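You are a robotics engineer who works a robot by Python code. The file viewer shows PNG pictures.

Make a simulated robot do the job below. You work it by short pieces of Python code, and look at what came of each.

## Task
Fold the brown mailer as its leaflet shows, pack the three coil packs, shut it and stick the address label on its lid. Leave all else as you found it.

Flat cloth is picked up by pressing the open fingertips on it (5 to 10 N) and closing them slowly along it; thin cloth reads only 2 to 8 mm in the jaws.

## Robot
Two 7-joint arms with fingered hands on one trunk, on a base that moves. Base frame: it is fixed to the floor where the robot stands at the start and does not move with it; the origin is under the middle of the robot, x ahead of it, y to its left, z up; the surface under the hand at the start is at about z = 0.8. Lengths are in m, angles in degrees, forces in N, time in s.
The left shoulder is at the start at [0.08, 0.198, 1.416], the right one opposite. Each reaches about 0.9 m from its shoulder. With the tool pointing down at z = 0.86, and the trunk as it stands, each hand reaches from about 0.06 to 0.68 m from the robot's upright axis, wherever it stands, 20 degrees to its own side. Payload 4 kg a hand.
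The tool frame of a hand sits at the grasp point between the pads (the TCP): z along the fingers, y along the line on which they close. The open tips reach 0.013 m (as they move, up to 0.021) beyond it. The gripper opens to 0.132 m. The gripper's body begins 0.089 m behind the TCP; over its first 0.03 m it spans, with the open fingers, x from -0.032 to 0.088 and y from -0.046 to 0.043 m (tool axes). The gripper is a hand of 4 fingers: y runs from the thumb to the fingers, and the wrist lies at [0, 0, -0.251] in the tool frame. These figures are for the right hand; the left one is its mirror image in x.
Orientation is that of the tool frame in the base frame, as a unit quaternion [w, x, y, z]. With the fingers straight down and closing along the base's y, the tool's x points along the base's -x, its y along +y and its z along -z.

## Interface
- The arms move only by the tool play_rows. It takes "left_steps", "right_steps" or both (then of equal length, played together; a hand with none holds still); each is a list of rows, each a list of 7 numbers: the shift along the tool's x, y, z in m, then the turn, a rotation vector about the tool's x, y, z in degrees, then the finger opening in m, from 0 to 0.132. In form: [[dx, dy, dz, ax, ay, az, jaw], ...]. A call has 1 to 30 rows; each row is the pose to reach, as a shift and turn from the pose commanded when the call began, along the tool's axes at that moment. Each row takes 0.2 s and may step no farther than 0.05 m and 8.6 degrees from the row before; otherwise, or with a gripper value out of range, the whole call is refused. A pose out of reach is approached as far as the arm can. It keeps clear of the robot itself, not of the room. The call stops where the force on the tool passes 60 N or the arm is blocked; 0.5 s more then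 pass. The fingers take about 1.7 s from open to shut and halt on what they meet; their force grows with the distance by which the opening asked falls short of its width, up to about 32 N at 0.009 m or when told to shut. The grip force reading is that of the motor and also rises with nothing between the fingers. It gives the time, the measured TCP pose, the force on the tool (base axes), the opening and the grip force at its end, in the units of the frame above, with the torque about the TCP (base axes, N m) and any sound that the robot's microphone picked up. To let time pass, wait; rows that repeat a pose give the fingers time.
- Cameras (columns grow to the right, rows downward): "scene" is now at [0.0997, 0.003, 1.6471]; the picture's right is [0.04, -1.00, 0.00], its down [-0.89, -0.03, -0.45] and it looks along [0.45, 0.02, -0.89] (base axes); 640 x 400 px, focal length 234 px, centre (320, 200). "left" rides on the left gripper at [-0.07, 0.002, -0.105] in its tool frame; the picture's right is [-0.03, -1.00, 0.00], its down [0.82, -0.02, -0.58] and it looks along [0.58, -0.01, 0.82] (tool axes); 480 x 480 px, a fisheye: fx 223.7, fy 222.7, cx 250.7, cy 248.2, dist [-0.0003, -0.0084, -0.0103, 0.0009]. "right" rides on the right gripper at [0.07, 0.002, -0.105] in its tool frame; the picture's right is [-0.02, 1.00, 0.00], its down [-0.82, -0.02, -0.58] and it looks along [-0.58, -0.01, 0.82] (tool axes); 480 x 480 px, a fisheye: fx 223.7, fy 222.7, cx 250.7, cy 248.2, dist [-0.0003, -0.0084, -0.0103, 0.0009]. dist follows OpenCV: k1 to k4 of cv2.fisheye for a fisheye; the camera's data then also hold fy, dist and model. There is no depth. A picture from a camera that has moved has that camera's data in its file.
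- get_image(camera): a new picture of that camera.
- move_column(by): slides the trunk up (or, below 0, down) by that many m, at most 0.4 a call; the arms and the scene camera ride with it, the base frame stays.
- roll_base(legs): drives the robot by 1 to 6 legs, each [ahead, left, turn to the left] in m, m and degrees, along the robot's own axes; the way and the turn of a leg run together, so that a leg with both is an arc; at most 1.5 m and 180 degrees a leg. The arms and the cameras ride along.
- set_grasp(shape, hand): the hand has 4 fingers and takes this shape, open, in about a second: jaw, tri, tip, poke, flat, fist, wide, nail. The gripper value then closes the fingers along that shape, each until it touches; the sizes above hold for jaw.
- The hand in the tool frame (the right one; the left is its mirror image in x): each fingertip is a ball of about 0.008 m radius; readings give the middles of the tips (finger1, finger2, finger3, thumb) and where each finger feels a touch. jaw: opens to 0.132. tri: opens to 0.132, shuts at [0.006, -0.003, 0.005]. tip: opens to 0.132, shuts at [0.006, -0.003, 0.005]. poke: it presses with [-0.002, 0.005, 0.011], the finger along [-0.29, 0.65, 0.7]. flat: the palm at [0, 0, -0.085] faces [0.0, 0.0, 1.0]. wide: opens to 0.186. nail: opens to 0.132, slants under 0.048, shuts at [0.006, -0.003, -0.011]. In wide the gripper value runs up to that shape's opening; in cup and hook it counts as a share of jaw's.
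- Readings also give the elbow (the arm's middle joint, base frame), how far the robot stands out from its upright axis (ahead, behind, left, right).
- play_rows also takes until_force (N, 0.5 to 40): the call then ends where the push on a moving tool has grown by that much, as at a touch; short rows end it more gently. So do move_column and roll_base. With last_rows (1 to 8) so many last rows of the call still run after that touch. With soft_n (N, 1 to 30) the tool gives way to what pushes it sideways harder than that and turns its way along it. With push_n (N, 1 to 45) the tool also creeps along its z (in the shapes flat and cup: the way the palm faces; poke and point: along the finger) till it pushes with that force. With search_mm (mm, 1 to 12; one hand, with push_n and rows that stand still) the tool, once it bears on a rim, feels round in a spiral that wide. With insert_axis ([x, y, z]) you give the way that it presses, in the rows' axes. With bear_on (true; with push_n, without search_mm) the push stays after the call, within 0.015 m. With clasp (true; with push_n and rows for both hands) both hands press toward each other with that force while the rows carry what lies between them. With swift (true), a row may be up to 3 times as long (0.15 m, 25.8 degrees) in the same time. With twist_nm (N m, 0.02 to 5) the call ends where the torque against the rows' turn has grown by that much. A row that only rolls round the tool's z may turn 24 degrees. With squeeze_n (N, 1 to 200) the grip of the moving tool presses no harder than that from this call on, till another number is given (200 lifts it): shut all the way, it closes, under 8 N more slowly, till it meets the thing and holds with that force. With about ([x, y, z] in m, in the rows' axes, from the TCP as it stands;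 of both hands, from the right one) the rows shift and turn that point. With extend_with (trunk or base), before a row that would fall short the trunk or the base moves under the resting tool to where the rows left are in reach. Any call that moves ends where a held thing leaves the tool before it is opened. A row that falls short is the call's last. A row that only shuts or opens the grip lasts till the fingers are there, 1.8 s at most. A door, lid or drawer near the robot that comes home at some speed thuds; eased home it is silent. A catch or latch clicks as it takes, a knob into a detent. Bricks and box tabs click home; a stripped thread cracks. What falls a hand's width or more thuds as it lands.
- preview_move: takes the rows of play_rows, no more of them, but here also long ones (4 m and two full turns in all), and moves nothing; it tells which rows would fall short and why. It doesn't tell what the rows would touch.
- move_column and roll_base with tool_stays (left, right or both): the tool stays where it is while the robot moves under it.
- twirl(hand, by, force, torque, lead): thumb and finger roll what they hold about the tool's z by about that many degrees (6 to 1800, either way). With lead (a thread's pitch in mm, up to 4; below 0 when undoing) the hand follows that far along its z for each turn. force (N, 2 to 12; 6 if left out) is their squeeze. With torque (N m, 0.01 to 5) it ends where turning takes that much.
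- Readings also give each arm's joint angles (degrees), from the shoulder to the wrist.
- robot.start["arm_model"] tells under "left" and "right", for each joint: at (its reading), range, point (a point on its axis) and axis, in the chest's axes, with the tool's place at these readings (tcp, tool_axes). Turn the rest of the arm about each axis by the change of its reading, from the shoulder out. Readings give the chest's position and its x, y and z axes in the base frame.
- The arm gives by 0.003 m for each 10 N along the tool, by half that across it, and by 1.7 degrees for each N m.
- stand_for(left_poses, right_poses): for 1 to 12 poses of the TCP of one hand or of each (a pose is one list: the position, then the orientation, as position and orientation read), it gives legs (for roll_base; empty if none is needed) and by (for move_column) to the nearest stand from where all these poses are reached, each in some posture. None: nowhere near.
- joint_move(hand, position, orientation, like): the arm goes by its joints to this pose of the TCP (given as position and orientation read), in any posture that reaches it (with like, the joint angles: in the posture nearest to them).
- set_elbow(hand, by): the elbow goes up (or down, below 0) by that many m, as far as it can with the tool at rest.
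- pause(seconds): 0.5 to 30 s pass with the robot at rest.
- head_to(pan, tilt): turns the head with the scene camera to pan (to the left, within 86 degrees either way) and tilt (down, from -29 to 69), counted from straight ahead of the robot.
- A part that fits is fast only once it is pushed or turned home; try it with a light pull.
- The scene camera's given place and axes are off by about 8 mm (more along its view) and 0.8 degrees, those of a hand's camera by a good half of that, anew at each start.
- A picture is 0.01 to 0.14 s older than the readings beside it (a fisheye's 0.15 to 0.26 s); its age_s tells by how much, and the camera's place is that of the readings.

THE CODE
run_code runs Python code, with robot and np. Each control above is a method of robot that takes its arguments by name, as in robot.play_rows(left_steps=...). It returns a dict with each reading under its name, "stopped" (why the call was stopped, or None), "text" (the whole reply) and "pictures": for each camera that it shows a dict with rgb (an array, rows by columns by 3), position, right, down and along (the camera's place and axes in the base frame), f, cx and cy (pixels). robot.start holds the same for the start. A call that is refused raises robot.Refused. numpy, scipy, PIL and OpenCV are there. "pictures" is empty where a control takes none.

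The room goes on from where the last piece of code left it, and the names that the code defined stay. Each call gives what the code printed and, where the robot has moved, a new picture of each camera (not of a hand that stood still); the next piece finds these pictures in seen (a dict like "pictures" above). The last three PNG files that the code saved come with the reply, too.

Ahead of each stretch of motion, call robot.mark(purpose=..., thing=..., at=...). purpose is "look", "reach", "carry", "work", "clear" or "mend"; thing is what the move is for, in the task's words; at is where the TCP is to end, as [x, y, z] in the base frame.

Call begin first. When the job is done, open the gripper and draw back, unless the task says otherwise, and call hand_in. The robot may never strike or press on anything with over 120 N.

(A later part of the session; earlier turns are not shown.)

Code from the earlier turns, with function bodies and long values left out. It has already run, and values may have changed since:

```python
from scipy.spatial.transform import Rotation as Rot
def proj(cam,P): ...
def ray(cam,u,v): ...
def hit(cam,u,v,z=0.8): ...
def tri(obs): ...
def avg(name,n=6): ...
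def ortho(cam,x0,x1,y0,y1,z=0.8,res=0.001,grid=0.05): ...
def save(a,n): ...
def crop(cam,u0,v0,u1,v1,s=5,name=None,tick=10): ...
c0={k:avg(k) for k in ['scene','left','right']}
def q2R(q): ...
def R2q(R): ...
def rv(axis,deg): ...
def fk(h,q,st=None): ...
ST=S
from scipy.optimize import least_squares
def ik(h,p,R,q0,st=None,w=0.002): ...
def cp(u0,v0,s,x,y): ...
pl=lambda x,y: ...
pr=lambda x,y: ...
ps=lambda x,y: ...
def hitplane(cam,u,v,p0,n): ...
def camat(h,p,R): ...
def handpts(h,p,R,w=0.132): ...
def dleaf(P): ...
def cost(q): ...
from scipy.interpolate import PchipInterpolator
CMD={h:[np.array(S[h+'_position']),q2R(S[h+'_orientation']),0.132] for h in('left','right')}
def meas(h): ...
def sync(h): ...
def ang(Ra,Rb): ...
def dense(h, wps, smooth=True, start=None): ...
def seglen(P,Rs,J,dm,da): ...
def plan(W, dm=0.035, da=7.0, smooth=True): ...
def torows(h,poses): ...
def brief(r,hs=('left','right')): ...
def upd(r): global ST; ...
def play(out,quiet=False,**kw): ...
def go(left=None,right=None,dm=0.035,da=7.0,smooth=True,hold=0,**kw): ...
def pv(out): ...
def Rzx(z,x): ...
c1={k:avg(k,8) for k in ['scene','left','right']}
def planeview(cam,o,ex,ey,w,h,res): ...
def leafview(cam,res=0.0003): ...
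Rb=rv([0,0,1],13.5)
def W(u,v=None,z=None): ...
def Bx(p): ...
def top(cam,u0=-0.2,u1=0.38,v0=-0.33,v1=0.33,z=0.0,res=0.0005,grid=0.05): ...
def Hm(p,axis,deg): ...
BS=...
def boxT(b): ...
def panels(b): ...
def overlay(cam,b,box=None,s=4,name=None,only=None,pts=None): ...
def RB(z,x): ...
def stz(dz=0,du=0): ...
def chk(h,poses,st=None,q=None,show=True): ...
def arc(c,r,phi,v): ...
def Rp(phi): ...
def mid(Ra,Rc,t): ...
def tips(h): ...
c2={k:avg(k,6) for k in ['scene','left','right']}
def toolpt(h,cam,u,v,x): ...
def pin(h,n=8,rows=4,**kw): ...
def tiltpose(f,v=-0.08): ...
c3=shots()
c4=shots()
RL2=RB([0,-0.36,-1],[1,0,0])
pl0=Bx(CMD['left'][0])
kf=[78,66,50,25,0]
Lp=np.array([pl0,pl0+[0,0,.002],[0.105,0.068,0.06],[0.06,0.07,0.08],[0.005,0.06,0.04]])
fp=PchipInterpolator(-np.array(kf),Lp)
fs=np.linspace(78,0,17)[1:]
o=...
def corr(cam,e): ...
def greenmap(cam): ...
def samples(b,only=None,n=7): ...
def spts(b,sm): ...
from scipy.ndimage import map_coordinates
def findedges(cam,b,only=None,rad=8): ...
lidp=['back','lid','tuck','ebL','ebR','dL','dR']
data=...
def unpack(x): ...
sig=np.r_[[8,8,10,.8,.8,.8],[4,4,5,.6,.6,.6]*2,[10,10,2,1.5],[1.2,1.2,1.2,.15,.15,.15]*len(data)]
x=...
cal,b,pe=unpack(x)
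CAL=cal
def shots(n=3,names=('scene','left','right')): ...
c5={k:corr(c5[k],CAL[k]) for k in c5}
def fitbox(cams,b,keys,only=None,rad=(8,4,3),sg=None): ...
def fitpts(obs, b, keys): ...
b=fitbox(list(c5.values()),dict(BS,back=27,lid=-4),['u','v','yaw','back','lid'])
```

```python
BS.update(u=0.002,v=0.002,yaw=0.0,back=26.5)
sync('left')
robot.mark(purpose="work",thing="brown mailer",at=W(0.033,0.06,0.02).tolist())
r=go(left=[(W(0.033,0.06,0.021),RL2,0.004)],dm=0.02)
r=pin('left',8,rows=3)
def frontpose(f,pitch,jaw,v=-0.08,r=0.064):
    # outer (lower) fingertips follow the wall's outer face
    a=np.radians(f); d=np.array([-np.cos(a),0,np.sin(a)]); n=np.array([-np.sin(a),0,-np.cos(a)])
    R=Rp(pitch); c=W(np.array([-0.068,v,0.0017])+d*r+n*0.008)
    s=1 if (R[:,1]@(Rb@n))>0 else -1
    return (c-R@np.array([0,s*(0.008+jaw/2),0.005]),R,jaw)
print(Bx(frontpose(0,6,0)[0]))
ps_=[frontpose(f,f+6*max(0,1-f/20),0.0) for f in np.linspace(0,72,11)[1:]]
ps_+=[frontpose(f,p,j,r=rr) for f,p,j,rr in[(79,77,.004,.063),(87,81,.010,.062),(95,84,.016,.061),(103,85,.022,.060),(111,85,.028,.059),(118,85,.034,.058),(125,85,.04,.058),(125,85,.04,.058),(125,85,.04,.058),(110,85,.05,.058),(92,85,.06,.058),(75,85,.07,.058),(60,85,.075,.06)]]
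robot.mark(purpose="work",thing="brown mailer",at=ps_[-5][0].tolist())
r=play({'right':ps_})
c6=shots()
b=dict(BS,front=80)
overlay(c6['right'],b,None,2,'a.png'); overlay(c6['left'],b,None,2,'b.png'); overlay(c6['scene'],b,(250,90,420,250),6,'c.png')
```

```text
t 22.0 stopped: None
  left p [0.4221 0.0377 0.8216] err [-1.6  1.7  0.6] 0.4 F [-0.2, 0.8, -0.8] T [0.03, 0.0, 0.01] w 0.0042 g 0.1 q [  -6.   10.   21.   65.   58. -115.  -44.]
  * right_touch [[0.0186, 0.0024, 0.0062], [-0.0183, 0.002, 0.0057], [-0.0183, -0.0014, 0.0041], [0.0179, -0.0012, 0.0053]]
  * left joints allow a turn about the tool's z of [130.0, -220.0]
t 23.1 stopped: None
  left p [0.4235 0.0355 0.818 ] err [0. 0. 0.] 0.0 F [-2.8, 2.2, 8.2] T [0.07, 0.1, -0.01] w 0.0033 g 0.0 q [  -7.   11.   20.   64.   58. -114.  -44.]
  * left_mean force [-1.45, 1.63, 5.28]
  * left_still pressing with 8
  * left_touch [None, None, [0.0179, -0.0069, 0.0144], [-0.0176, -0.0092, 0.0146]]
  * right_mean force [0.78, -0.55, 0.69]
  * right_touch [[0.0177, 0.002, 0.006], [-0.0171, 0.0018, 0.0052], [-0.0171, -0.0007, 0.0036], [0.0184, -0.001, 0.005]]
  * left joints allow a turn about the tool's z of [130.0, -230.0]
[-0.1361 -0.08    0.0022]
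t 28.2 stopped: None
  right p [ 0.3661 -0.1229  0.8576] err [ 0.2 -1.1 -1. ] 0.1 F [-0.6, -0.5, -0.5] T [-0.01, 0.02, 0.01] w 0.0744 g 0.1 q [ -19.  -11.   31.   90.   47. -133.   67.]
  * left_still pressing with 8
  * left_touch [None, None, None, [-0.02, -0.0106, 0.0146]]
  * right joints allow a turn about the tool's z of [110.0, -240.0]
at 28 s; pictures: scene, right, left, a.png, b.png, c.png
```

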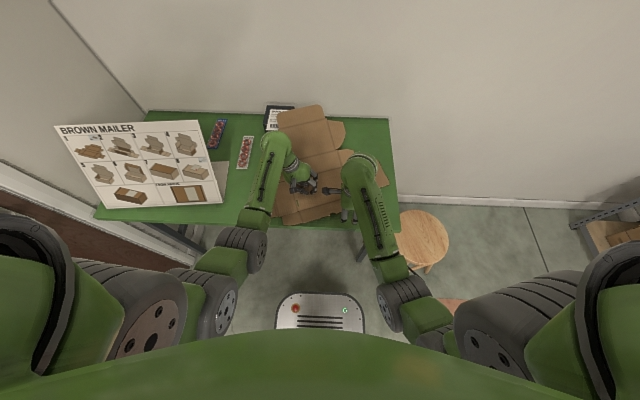

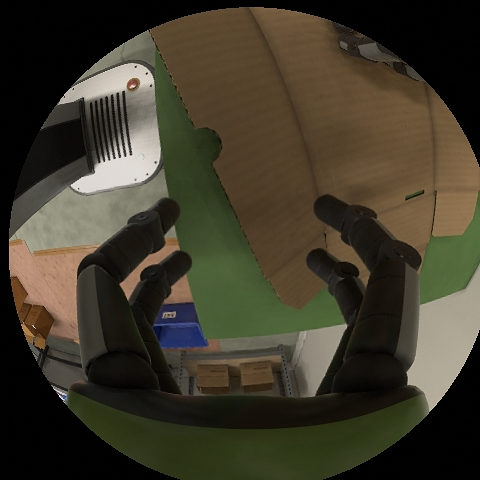

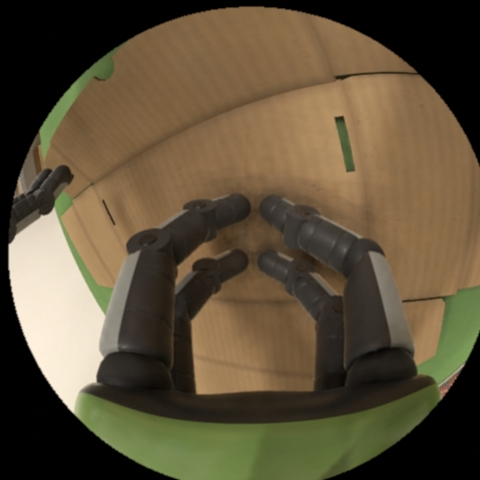

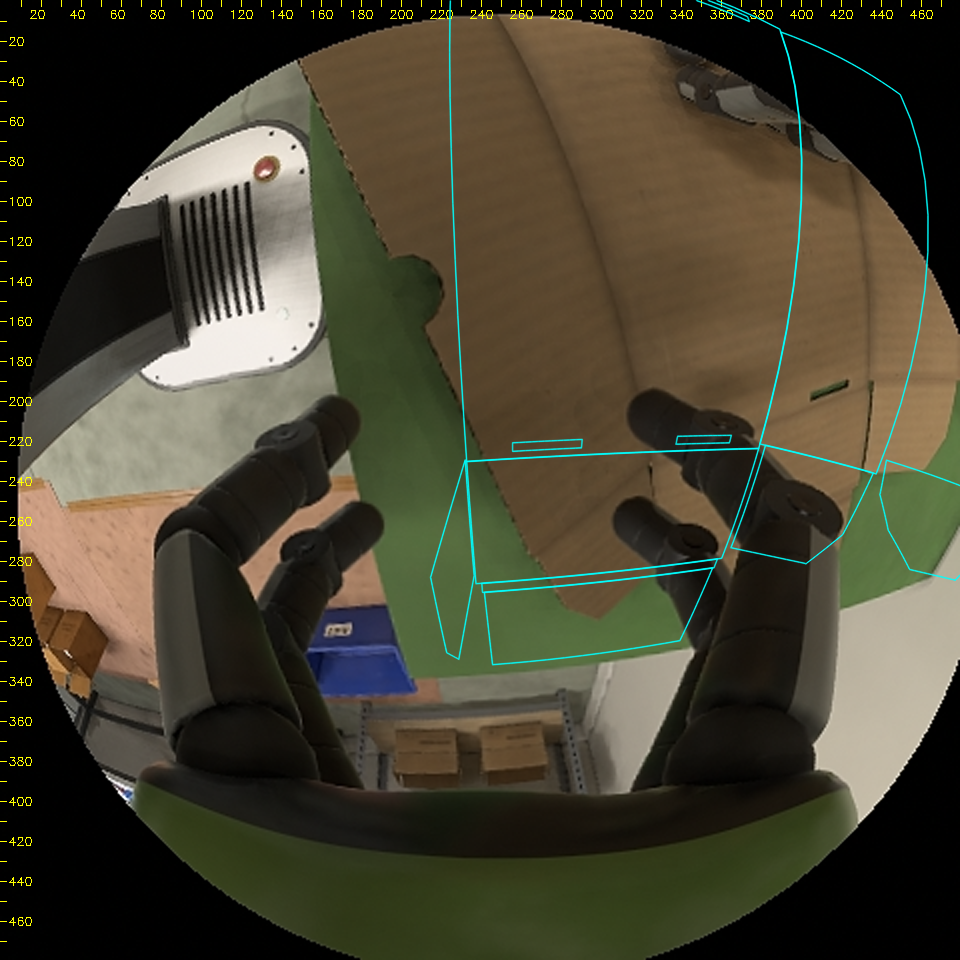

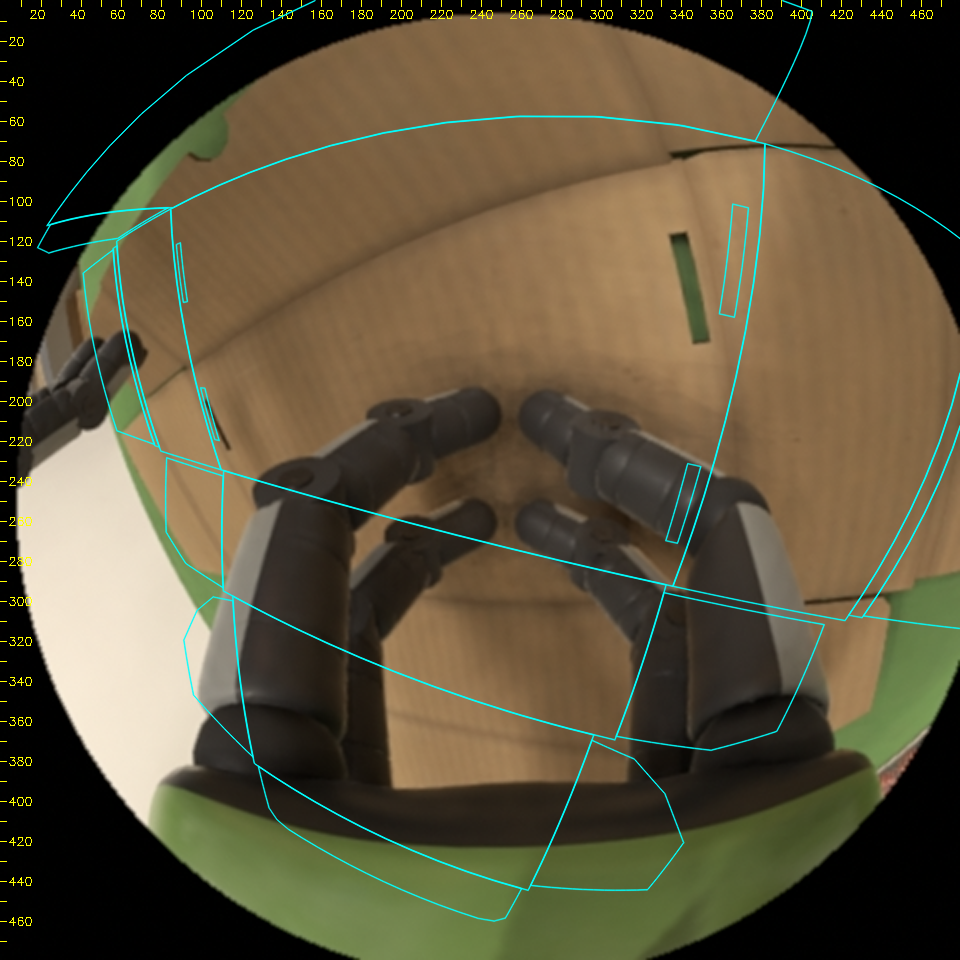

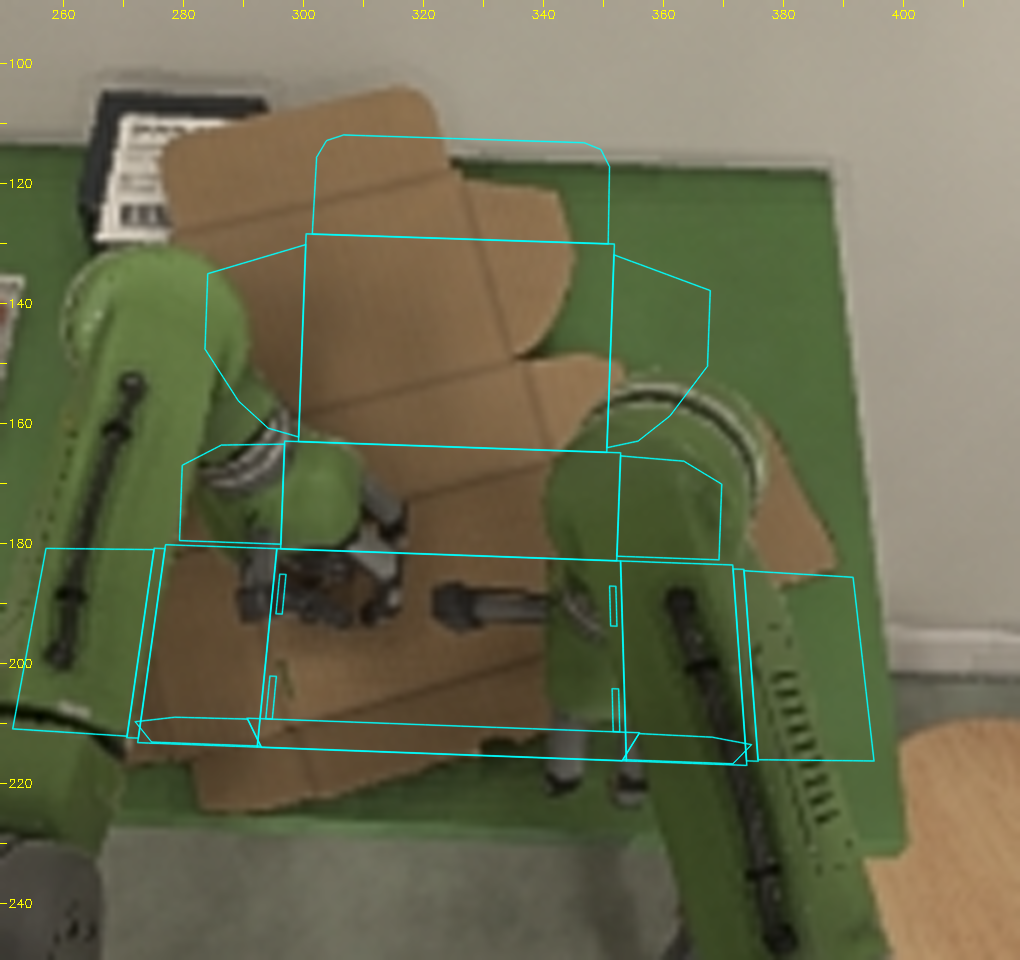

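```python
pv_=np.array([0.033,0.07]); best=None
def rot2(b,yaw,p):
    c=np.array([b['u'],b['v']]); a=np.radians(yaw); c2_=p+np.array([[np.cos(a),-np.sin(a)],[np.sin(a),np.cos(a)]])@(c-p); return dict(b,u=c2_[0],v=c2_[1],yaw=b['yaw']+yaw)
b=fitbox(list(c6.values()),dict(rot2(BS,19,pv_),front=28,u=0.032,v=-0.004),['u','v','yaw','back','front'],rad=(14,8,4,3))
overlay(c6['right'],b,None,2,'a.png'); overlay(c6['left'],b,None,2,'b.png'); overlay(c6['scene'],b,(240,90,420,250),6,'c.png')
print(ST['left_wrist_force'],ST['left_ft_torque'],Bx(ST['left_position']))
```

```text
[41, 35, 29] 0.52 {'u': 0.0444, 'v': 0.0114, 'yaw': 19.2532, 'back': 23.7576, 'front': 25.5009}
[0.3, 3.1, 8.3] [0.03, 0.19, -0.07] [0.0331 0.0593 0.0193]
at 28 s; pictures: a.png, b.png, c.png
```

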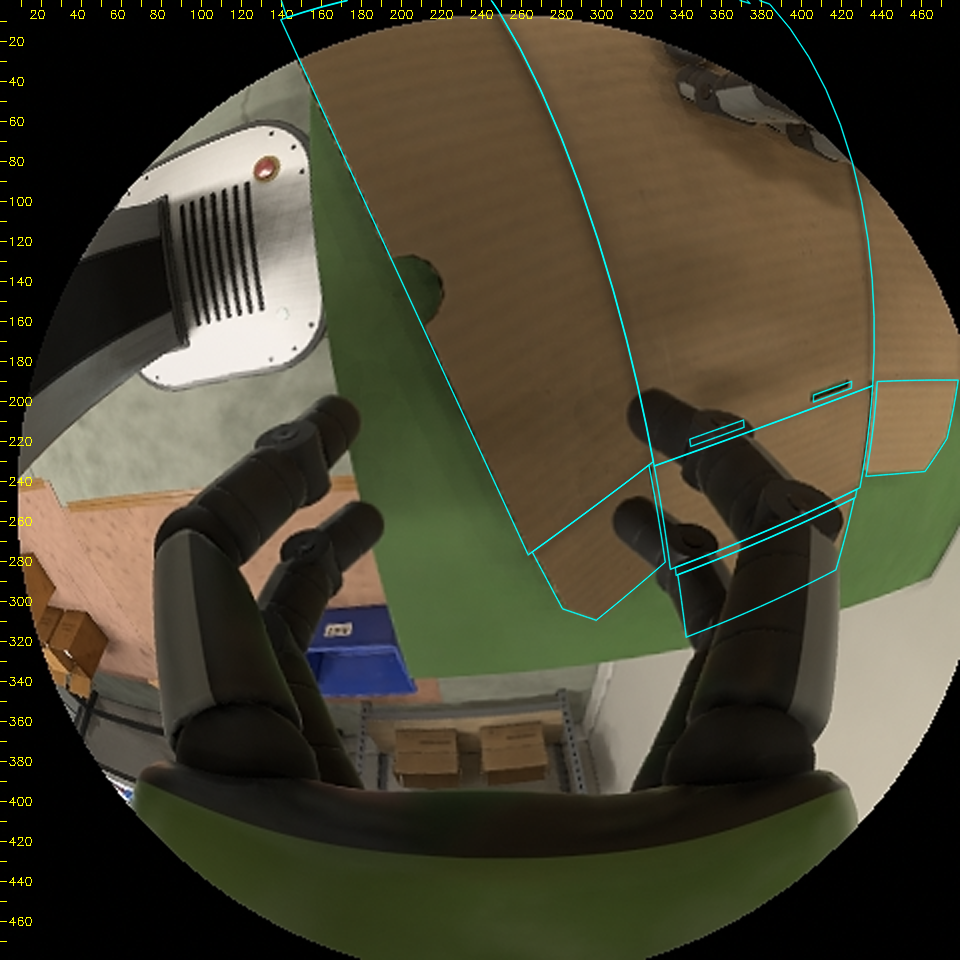

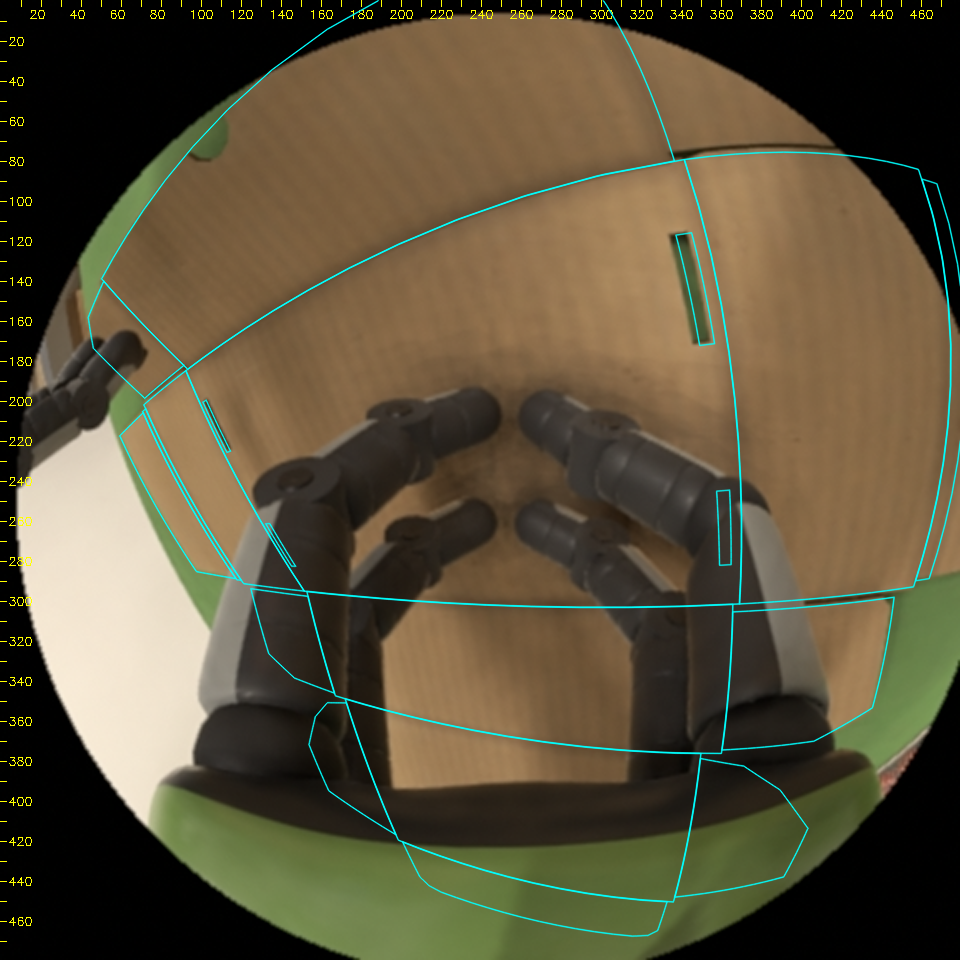

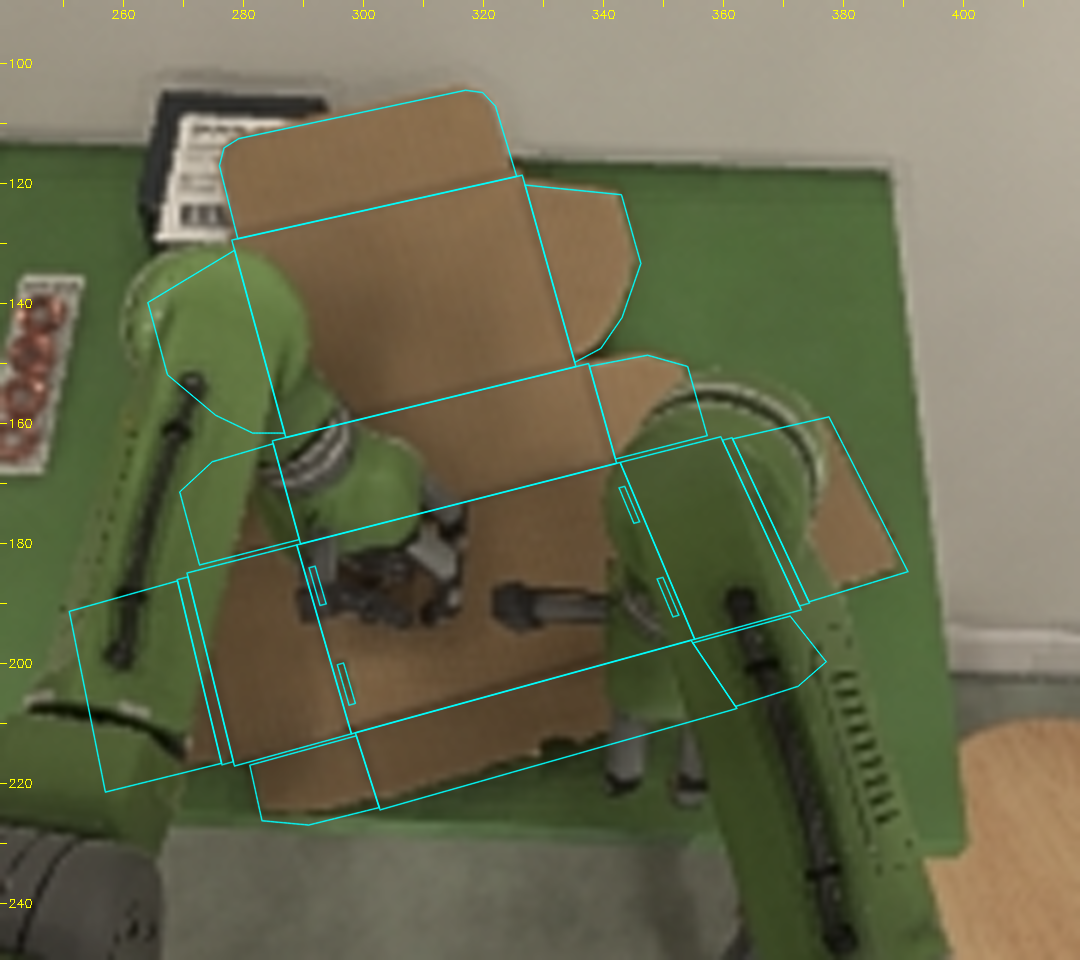

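```python
BS=b
def spheres(h,p,R,w,arm=None):
    s=-1 if h=='left' else 1; P=[];r=[];nm=[]
    yP=np.interp(w,[0,.035,.08,.132],[.040,.052,.062,.067]); yD=np.interp(w,[0,.035,.08,.132],[.021,.038,.057,.076])
    for x in(-.018,.018):
        for sy in(-1,1):
            J=np.array([[x,sy*.033,-.085],[x,sy*yP,-.04],[x,sy*yD,-.01],[x,sy*(w/2+.008),.005]]); rr=[.012,.0115,.0105,.009]
            for i,n in enumerate((4,3,2)):
                for t in np.arange(n)/n: P.append(J[i]+(J[i+1]-J[i])*t); r.append(rr[i]+(rr[i+1]-rr[i])*t); nm.append(['prox','mid','dist'][i])
            P.append(J[3]); r.append(.009); nm.append('tip')
    for x in(-.014,.014):
        for y in(-.027,0,.027):
            P.append([x,y,-.107]); r.append(.02); nm.append('palm')
    for z,rr,n in[(-.135,.036,'palm'),(-.165,.03,'neck'),(-.195,.033,'neck'),(-.235,.05,'wrist'),(-.265,.055,'wrist')]: P.append([0,0,z]); r.append(rr); nm.append(n)
    for q,rr in[([s*.073,0,-.106],.018),([s*.05,0,-.114],.01),([s*.06,0,-.13],.008),([-s*.036,0,-.13],.016)]: P.append(q); r.append(rr); nm.append('cam')
    P=np.array(P,float)@R.T+p; r=list(r)
    if arm is not None:
        E=np.linspace(arm[5],arm[3],7); P=np.r_[P,E]; r+=[.055,.05,.045,.045,.045,.05,.065]; nm+=['fore']*7
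    return P,np.array(r),nm
def dpoly(P,Q):
    n=np.cross(Q[1]-Q[0],Q[2]-Q[1]); n/=np.linalg.norm(n); h=(P-Q[0])@n; X=P-h[:,None]*n; ins=np.ones(len(P),bool); de=np.full(len(P),9.)
    for i in range(len(Q)):
        a,c=Q[i],Q[(i+1)%len(Q)]; e=c-a; ins&=np.cross(e,X-a)@n>=0
        t=np.clip((P-a)@e/(e@e),0,1); de=np.minimum(de,np.linalg.norm(P-a-t[:,None]*e,axis=1))
    return np.where(ins,np.abs(h),de)
def dbox(P,lo,hi):
    return np.linalg.norm(np.maximum(0,np.maximum(lo-P,P-hi)),axis=1)-np.where(((P>lo)&(P<hi)).all(1),np.minimum(P-lo,hi-P).min(1),0)
def clear(h,pose,b=None,other=None,arm=None,thr=0.006):
    P,r,nm=spheres(h,*pose,arm); out=[]
    def rep(n,d,t=thr):
        i=np.argmin(d)
        if d[i]<t: out.append('%s/%s %.0f'%(n,nm[i],d[i]*1000))
    B=Bx(P); rep('table',dbox(B,np.array([-.119,-.283,-.022]),np.array([.42,1.0,0]))-r); rep('leaflet',dleaf(P)-r,.025); rep('wall',.42-B[:,0]-r,.02)
    if b:
        for n,Q in panels(b).items():
            if not n.startswith('slot'): rep(n,dpoly(P,Q)-r-.001)
    if other is not None:
        P2,r2,nm2=other; D=np.linalg.norm(P[:,None]-P2[None],axis=2)-r[:,None]-r2[None]; j=np.unravel_index(D.argmin(),D.shape)[1]; rep('other:'+nm2[j],D.min(1),.02)
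    return out
def check(h,poses,bs=None,other=None,step=1,q=None,st=None):
    # other: pose (or list of poses) of the other hand
    q=np.array(ST[h+'_joint angles']) if q is None else q; oh='left' if h=='right' else 'right'; qo=np.array(ST[oh+'_joint angles'])
    for i,ps in enumerate(poses):
        q,e=ik(h,ps[0],ps[1],q,st); arm=fk(h,q,st)[2]; os_=None
        if i%step and i!=len(poses)-1: continue
        if other is not None:
            op=other[i] if isinstance(other[0],(tuple,list)) else other
            qo,_=ik(oh,op[0],op[1],qo,st); os_=spheres(oh,*op,fk(oh,qo,st)[2])
        b=bs[i] if isinstance(bs,list) else bs
        print(i,h[0],Bx(ps[0]).round(3),'e%.1f'%e if e>.05 else '',q.round().astype(int),clear(h,ps,b,os_,arm))
    return q
def BF(b):
    T=boxT(dict(b,z=0,tilt=0)); return (lambda *a:T[:3,:3]@np.array(a if len(a)==3 else a[0],float)+T[:3,3]),T[:3,:3]
def pinpose(b,u,v,z,w): f,R=BF(b); return (f(u,v,z),R@Rzx([0,0,-1],[1,0,0]),w)
BT=dict(BS,u=-0.079,v=0.,yaw=0.)
def fpush(b,f,pitch,v=-0.065,r=0.057,w=0.012,gap=0.0,yaw=10):
    F,R0=BF(b); a=np.radians(f); d=np.array([-np.cos(a),0,np.sin(a)]); n=np.array([-np.sin(a),0,-np.cos(a)]); p=np.radians(pitch)
    R=R0@rv([0,0,1],yaw)@Rzx([np.cos(p),0,-np.sin(p)],[0,0,-1] if pitch<80 else [-1,0,0]); c=F(np.array([-.07,v,.001])+d*r+n*(.0102+gap))
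    return (c-R@np.array([-.018,0,.005]),R,w)
Lp=pinpose(BT,.028,.012,.016,.12)
FP=[(25,22),(35,22),(47,23),(60,25),(73,28),(86,33),(99,39),(112,46),(124,53),(135,60)]
check('right',[fpush(BT,f,p) for f,p in FP],[dict(BT,front=f) for f,p in FP],Lp)
sync('left')
pre=fpush(BT,25,22,gap=.004,r=.105)
Wp={'left':[(W(.036,.055,.036),None,.02),pinpose(BS,.028,.012,.032,.10),pinpose(BS,.028,.012,.018,.12)],'right':[(W(-.10,-.09,.085),mid(CMD['right'][1],pre[1],.2),.06),(W(-.2,-.085,.07),mid(CMD['right'][1],pre[1],.7),.03),pre]}
o=plan(Wp)
check('left',o['left'],BS,o['right'],2); check('right',o['right'],BS,None,2)
print(robot.preview_move(**{h+'_steps':torows(h,o[h]) for h in o})['text'])
```

```text
0 r [-0.216 -0.067  0.001]  [-105  -43   13   93  -37 -101   58] ['front/dist -2', 'efR/mid 3']
1 r [-0.213 -0.067  0.011]  [-102  -44   14   95  -38 -100   55] ['front/tip -0', 'efR/mid 5']
2 r [-0.207 -0.067  0.021]  [-98 -46  15  98 -41 -95  49] ['front/tip -1']
3 r [-0.198 -0.067  0.031]  [-90 -48  16 102 -44 -86  40] ['front/tip -1']
4 r [-0.188 -0.067  0.039]  [-80 -50  18 105 -45 -76  28] ['front/tip -2']
5 r [-0.177 -0.067  0.045]  [-67 -52  21 108 -41 -65  11] ['front/tip -2']
6 r [-0.165 -0.068  0.048]  [-55 -53  25 110 -29 -59  -9] ['front/tip -2']
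7 r [-0.153 -0.068  0.049]  [-45 -52  29 110 -13 -62 -28] ['front/tip -2']
8 r [-0.143 -0.068  0.047]  [-38 -50  34 109   1 -71 -38] ['front/tip -2']
9 r [-0.134 -0.068  0.044]  [-33 -46  38 105  11 -81 -43] ['front/tip -2']
0 l [0.033 0.058 0.026]  [  -7   10   23   63   58 -114  -44] ['base/tip 5']
2 l [0.035 0.056 0.036]  [  -7   10   25   63   59 -116  -42] []
4 l [0.04  0.051 0.036]  [  -9   11   25   62   55 -116  -37] []
6 l [0.05  0.044 0.035]  [ -12   14   24   59   49 -115  -30] []
8 l [0.059 0.037 0.034]  [ -15   18   23   55   44 -115  -23] []
10 l [0.066 0.033 0.033]  [ -18   22   21   51   40 -114  -17] []
12 l [0.067 0.032 0.03 ]  [ -19   24   20   49   38 -114  -14] []
14 l [0.067 0.032 0.025]  [ -19   24   19   49   37 -113  -15] []
16 l [0.067 0.032 0.018]  [ -19   25   18   48   36 -111  -16] ['table/tip 4', 'base/tip 1']
0 r [-0.072 -0.084  0.069]  [ -21  -15   31   95   43 -133   63] []
2 r [-0.095 -0.09   0.084]  [ -27  -21   30  106   33 -129   54] []
4 r [-0.119 -0.091  0.084]  [ -35  -27   25  114   20 -119   44] []
6 r [-0.142 -0.091  0.082]  [ -45  -33   21  119    6 -109   39] []
8 r [-0.166 -0.09   0.078]  [ -56  -39   17  122   -7 -102   38] []
10 r [-0.189 -0.087  0.073]  [ -71  -42   13  121  -17 -101   44] []
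12 r [-0.213 -0.082  0.064]  [ -89  -44   11  118  -22 -108   54] []
14 r [-0.237 -0.075  0.044] e0.3 [-107  -42    8  111  -20 -118   65] []
16 r [-0.261 -0.067  0.018] e3.5 [-107  -38    4  107  -27 -108   54] []
right hand would fall short: row 15, 16, 17 (row 15: joint 1 at its end (1 is at the shoulder); short by 0.005 m and 2.0 degrees; no clear posture reaches the last pose from here; it does with the base 0.0 m ahead and 0.1 to the left; it does with the tool turned by [-10.0, -4.0, -28.0] degrees about the base axes; with extend_with the robot looks for a place from which the rows are in reach)
left fingertips at the last pose, as now bent (base frame): [[0.452, -0.003, 0.809], [0.482, 0.017, 0.809], [0.471, 0.034, 0.809], [0.441, 0.014, 0.809]]
right fingertips at the last pose, as now bent (base frame): [[0.147, -0.116, 0.799], [0.159, -0.111, 0.832], [0.195, -0.193, 0.832], [0.182, -0.199, 0.798]]
at 28 s; pictures: scene
```

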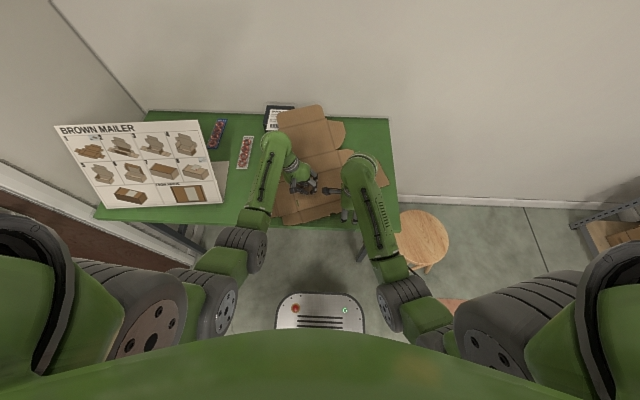

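```python
BT=dict(BS,u=-0.02,v=0.,yaw=0.)
pre=fpush(BT,25,22,gap=.006,r=.10)
Wp={'left':[(W(.036,.055,.034),None,.02),pinpose(BS,.028,.012,.030,.10),pinpose(BS,.028,.012,.0175,.12)],'right':[(W(-.10,-.088,.08),mid(CMD['right'][1],pre[1],.2),.06),(W(-.18,-.078,.05),mid(CMD['right'][1],pre[1],.7),.03),pre]}
o=plan(Wp)
check('right',o['right'],BS,o['left'],3)
check('right',[fpush(BT,f,p) for f,p in FP],[dict(BT,front=f) for f,p in FP],pinpose(BT,.028,.012,.016,.12),3)
robot.mark(purpose="mend",thing="brown mailer",at=Wp['left'][-1][0].tolist())
r=play(o)
r=pin('left',8,rows=3)
p0,R0_,w0=CMD['left']; z0=Bx(p0)[2]
tg=pinpose(BT,.028,.012,z0,.12)
robot.mark(purpose="mend",thing="brown mailer",at=tg[0].tolist())
o=plan({'left':[tg]},dm=0.008,da=2.5)
r=play(o,push_n=8,bear_on=True); sync('left')
c7=shots()
BS=fitbox(list(c7.values()),BT,['u','v','yaw','back','front'],rad=(14,8,4,3))
overlay(c7['right'],BS,None,2,'a.png'); overlay(c7['left'],BS,None,2,'b.png'); overlay(c7['scene'],BS,(240,90,420,250),6,'c.png')
```

```text
0 r [-0.072 -0.083  0.068]  [ -21  -15   31   95   43 -132   63] []
3 r [-0.106 -0.088  0.08 ]  [ -32  -24   27  109   26 -123   49] []
6 r [-0.139 -0.085  0.073]  [ -45  -32   20  117    5 -108   39] []
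9 r [-0.167 -0.081  0.059]  [-62 -38  14 118 -14 -97  39] []
12 r [-0.186 -0.076  0.044]  [-77 -40   9 114 -29 -93  43] []
15 r [-0.197 -0.07   0.022]  [-90 -40   4 106 -41 -91  46] []
16 r [-0.199 -0.067  0.014]  [-93 -39   3 103 -45 -90  47] []
0 r [-0.157 -0.067  0.001]  [-68 -41  12  94 -65 -61  33] ['front/dist -2', 'efR/mid 3']
3 r [-0.139 -0.067  0.031]  [-56 -46  17 100 -60 -50  14] ['front/tip -1']
6 r [-0.106 -0.068  0.048]  [-37 -50  32 102 -19 -48 -34] ['front/tip -2']
9 r [-0.075 -0.068  0.044]  [-25 -41  46  92  15 -81 -51] ['front/tip -2']
t 32.1 stopped: None
  left p [0.4626 0.0128 0.8162] err [-0.6 -3.9 -1.3] 0.4 F [0.0, -0.1, 1.2] T [0.15, 0.04, -0.07] w 0.111 g 0.1 q [ -19.   24.   19.   48.   36. -111.  -15.]
  right p [ 0.2278 -0.1424  0.814 ] err [-0.2 -0.9  0.2] 0.4 F [0.3, 0.6, -0.9] T [-0.01, 0.0, -0.01] w 0.0125 g 0.1 q [-95. -40.   3. 103. -45. -91.  48.]
  * left_touch [None, None, [0.0135, -0.0714, 0.0134], None]
  * left joints allow a turn about the tool's z of [150.0, -190.0]
  * right joints allow a turn about the tool's z of [120.0, -220.0]
t 33.3 stopped: None
  left p [0.4648 0.0159 0.8184] err [0. 0. 0.] 0.0 F [0.7, 0.8, 13.0] T [-0.17, -0.18, 0.05] w 0.1142 g 2.8 q [ -19.   24.   19.   48.   36. -111.  -16.]
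  * left_mean force [-0.05, -0.82, 8.92]
  * left_still pressing with 8
  * left_touch [[-0.0212, 0.0623, 0.0154], [0.0163, 0.0627, 0.0161], [0.0163, -0.0652, 0.015], None]
  * right_mean force [-0.27, 0.41, -0.02]
  * left joints allow a turn about the tool's z of [150.0, -190.0]
t 35.3 stopped: None
  left p [ 0.412  -0.0166  0.8157] err [ 1.4 -0.1 -2.7] 0.6 F [3.7, 2.1, 7.9] T [-0.27, -0.07, 0.16] w 0.1189 g 0.8 q [ -23.   11.   26.   59.   40. -118.  -26.]
  * left_still pressing with 8
  * left_touch [[-0.0229, 0.0711, 0.0135], [0.0204, 0.0719, 0.0134], [0.0209, -0.0716, 0.0131], [-0.0172, -0.0676, 0.0134]]
  * left joints allow a turn about the tool's z of [140.0, -200.0]
[52, 8, 0] 0.93 {'u': -0.018, 'v': -0.0018, 'yaw': 2.6554, 'back': 15.7266, 'front': 63.6058}
at 35 s; pictures: scene, right, left, a.png, b.png, c.png
```

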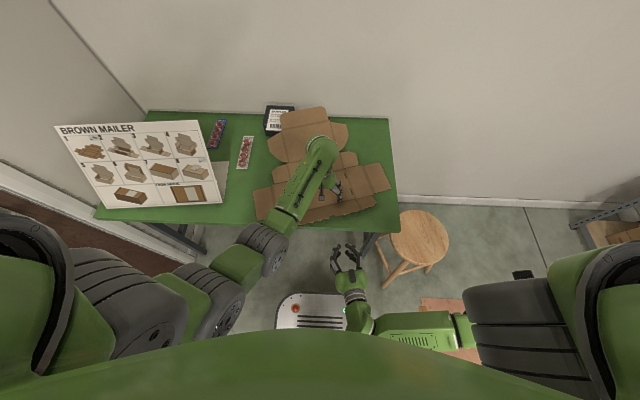

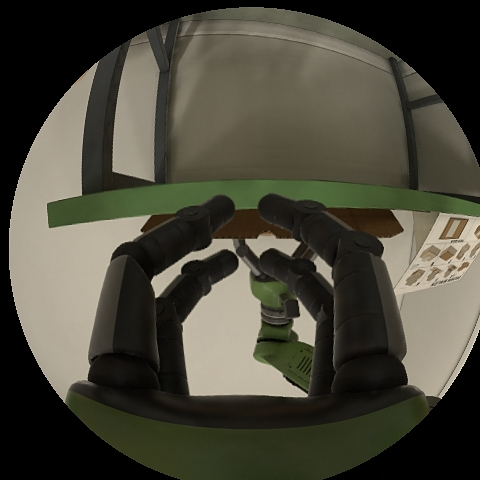

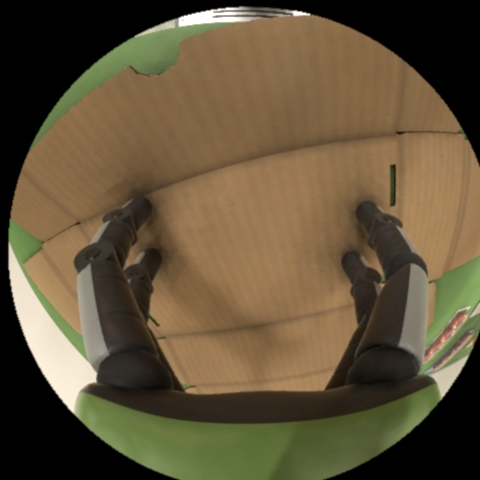

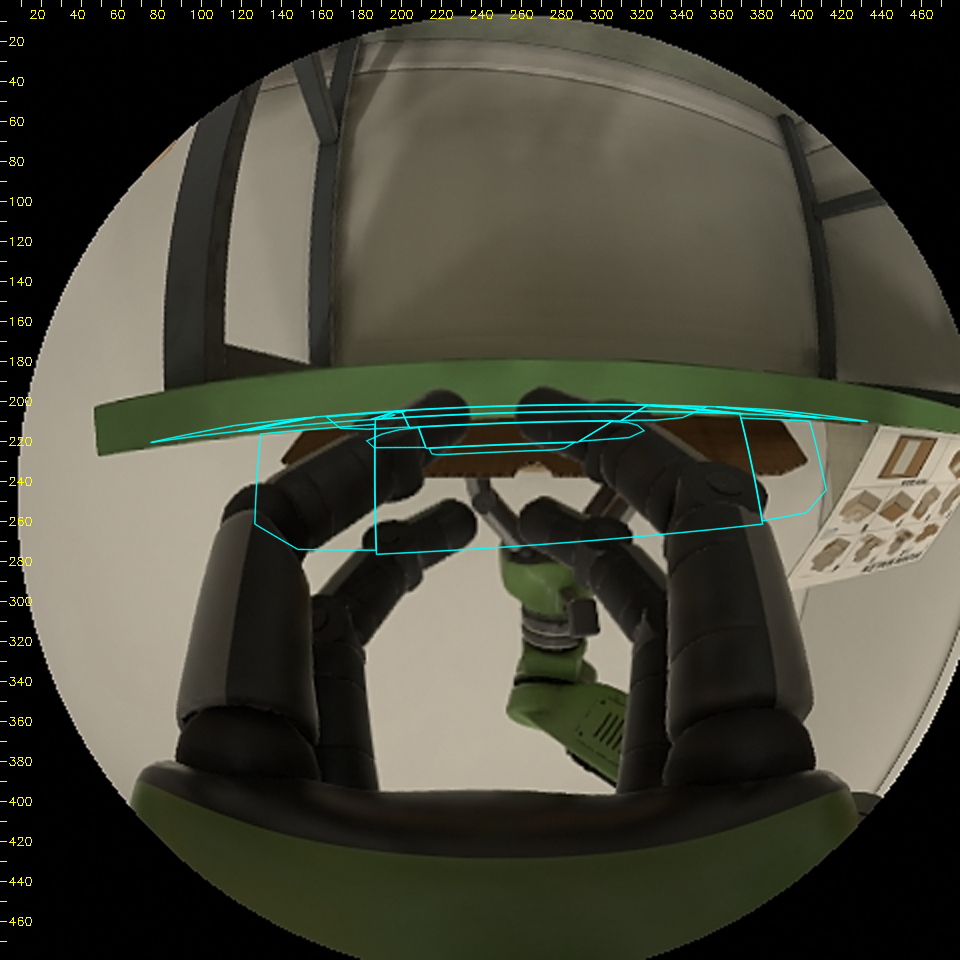

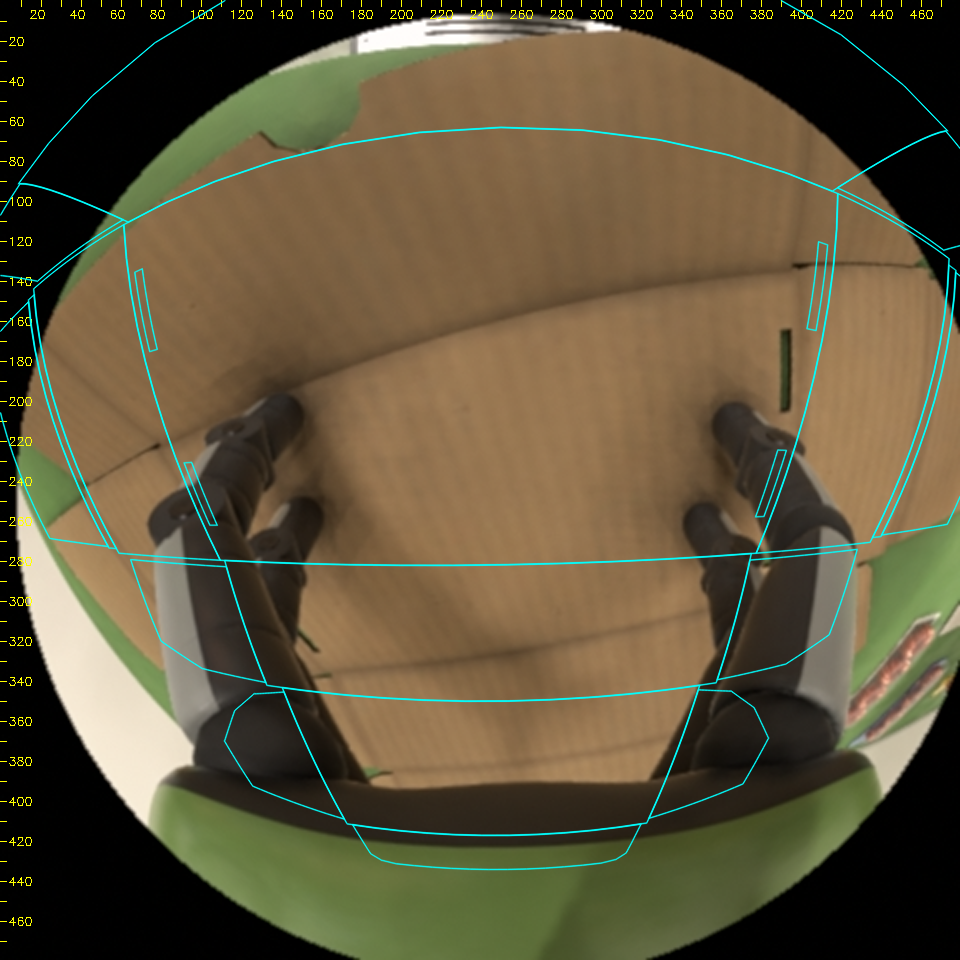

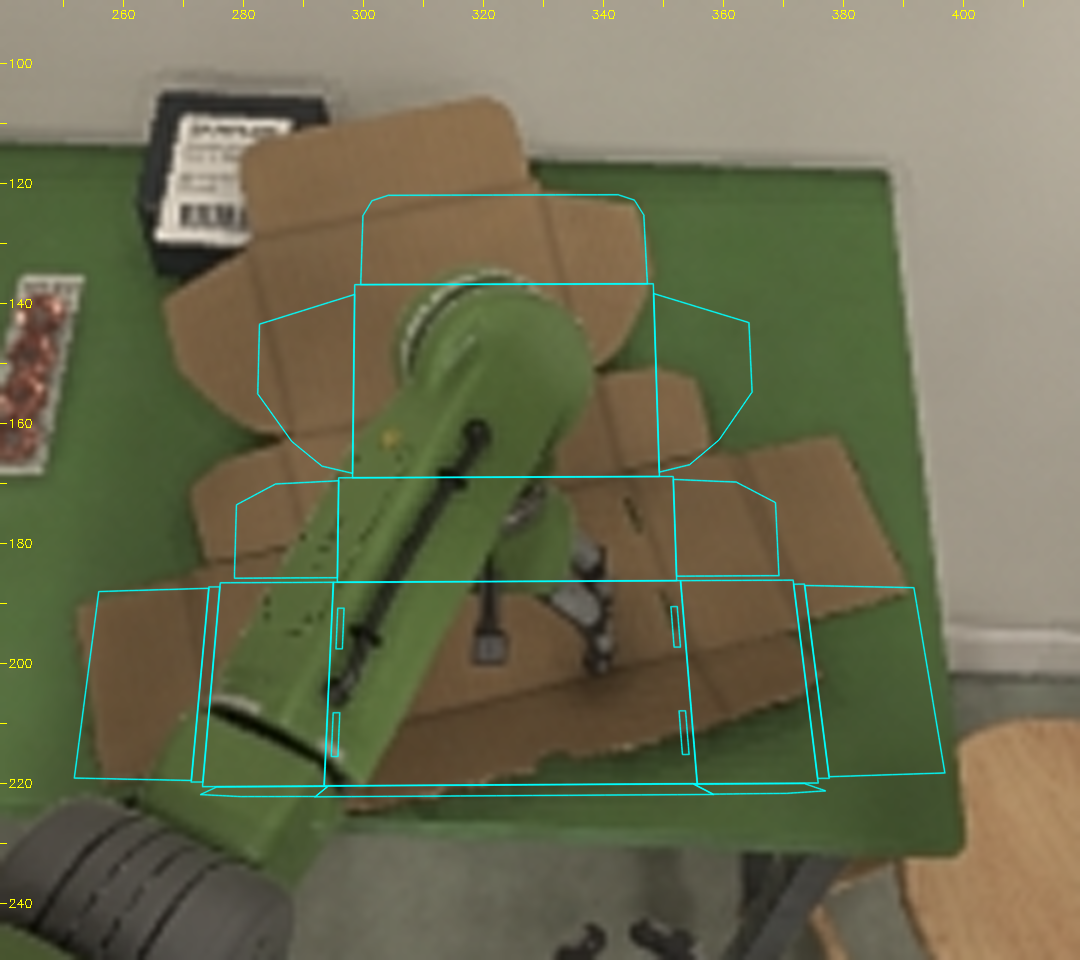

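```python
BS=fitbox([c7['scene'],c7['left']],dict(BS,u=0.04,v=0.008,yaw=17,back=24,front=24),['u','v','yaw','back','front'],rad=(10,6,4,3))
overlay(c7['left'],BS,None,2,'a.png'); overlay(c7['scene'],BS,(240,90,420,250),6,'b.png')
def fpush(b,f,pitch,v=-0.06,r=0.058,w=0.012,gap=0.0,yaw=0):
    F,R0=BF(b); a=np.radians(f); d=np.array([-np.cos(a),0,np.sin(a)]); n=np.array([-np.sin(a),0,-np.cos(a)]); p=np.radians(pitch)
    R=R0@rv([0,0,1],yaw)@Rzx([np.cos(p),0,-np.sin(p)],[0,0,-1]); c=F(np.array([-.07,v,.001])+d*r+n*(.0102+gap))
    return (c-R@np.array([.018,0,.005]),R,w)
FP=[(25,22),(35,22),(47,22),(60,23),(73,25),(86,28),(99,31),(112,34),(124,37),(135,40)]
Lp=pinpose(BS,.036,.012,.0165,.12)
pre=fpush(BS,25,22,gap=.003,r=.09)
check('right',[pre]+[fpush(BS,f,p) for f,p in FP],[BS]+[dict(BS,front=f) for f,p in FP],Lp)
check('left',[Lp],dict(BS,front=140))
```

```text
[100, 35] 0.44 {'u': 0.037, 'v': 0.0083, 'yaw': 16.8648, 'back': 25.3053, 'front': 28.0781}
0 r [-0.094 -0.094  0.046]  [-18 -57  39  86 -90  -1   0] []
1 r [-0.065 -0.085  0.035]  [-17 -53  43  78 -90   0   0] ['front/dist 0']
2 r [-0.062 -0.084  0.044]  [-17 -57  50  75 -89   0   0] ['front/tip 1']
3 r [-0.056 -0.082  0.055]  [-17 -60  58  71 -89   0   0] ['front/tip 1']
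4 r [-0.046 -0.08   0.065]  [-17 -66  70  63 -89   0  -1] ['front/tip 1']
5 r [-0.035 -0.076  0.072] e0.1 [-18 -66  74  62  -8  -5 -79] ['front/tip 0']
6 r [-0.022 -0.072  0.076]  [-17 -65  77  61   1 -12 -85] ['front/tip 0']
7 r [-0.009 -0.068  0.078]  [-17 -63  79  58   4 -18 -84] ['front/tip 0']
8 r [ 0.005 -0.064  0.076]  [-17 -60  81  56   5 -24 -83] ['front/tip -0', 'other:cam/mid 18']
9 r [ 0.017 -0.061  0.072]  [-17 -56  82  52   7 -29 -82] ['front/tip -0', 'other:cam/mid 9']
10 r [ 0.027 -0.057  0.066]  [-17 -52  83  49   8 -34 -81] ['front/tip -1', 'other:cam/mid 5']
0 l [0.068 0.03  0.016]  [ -19   25   19   47   36 -110  -18] ['table/tip 2', 'base/tip -1']
at 35 s; pictures: a.png, b.png
```

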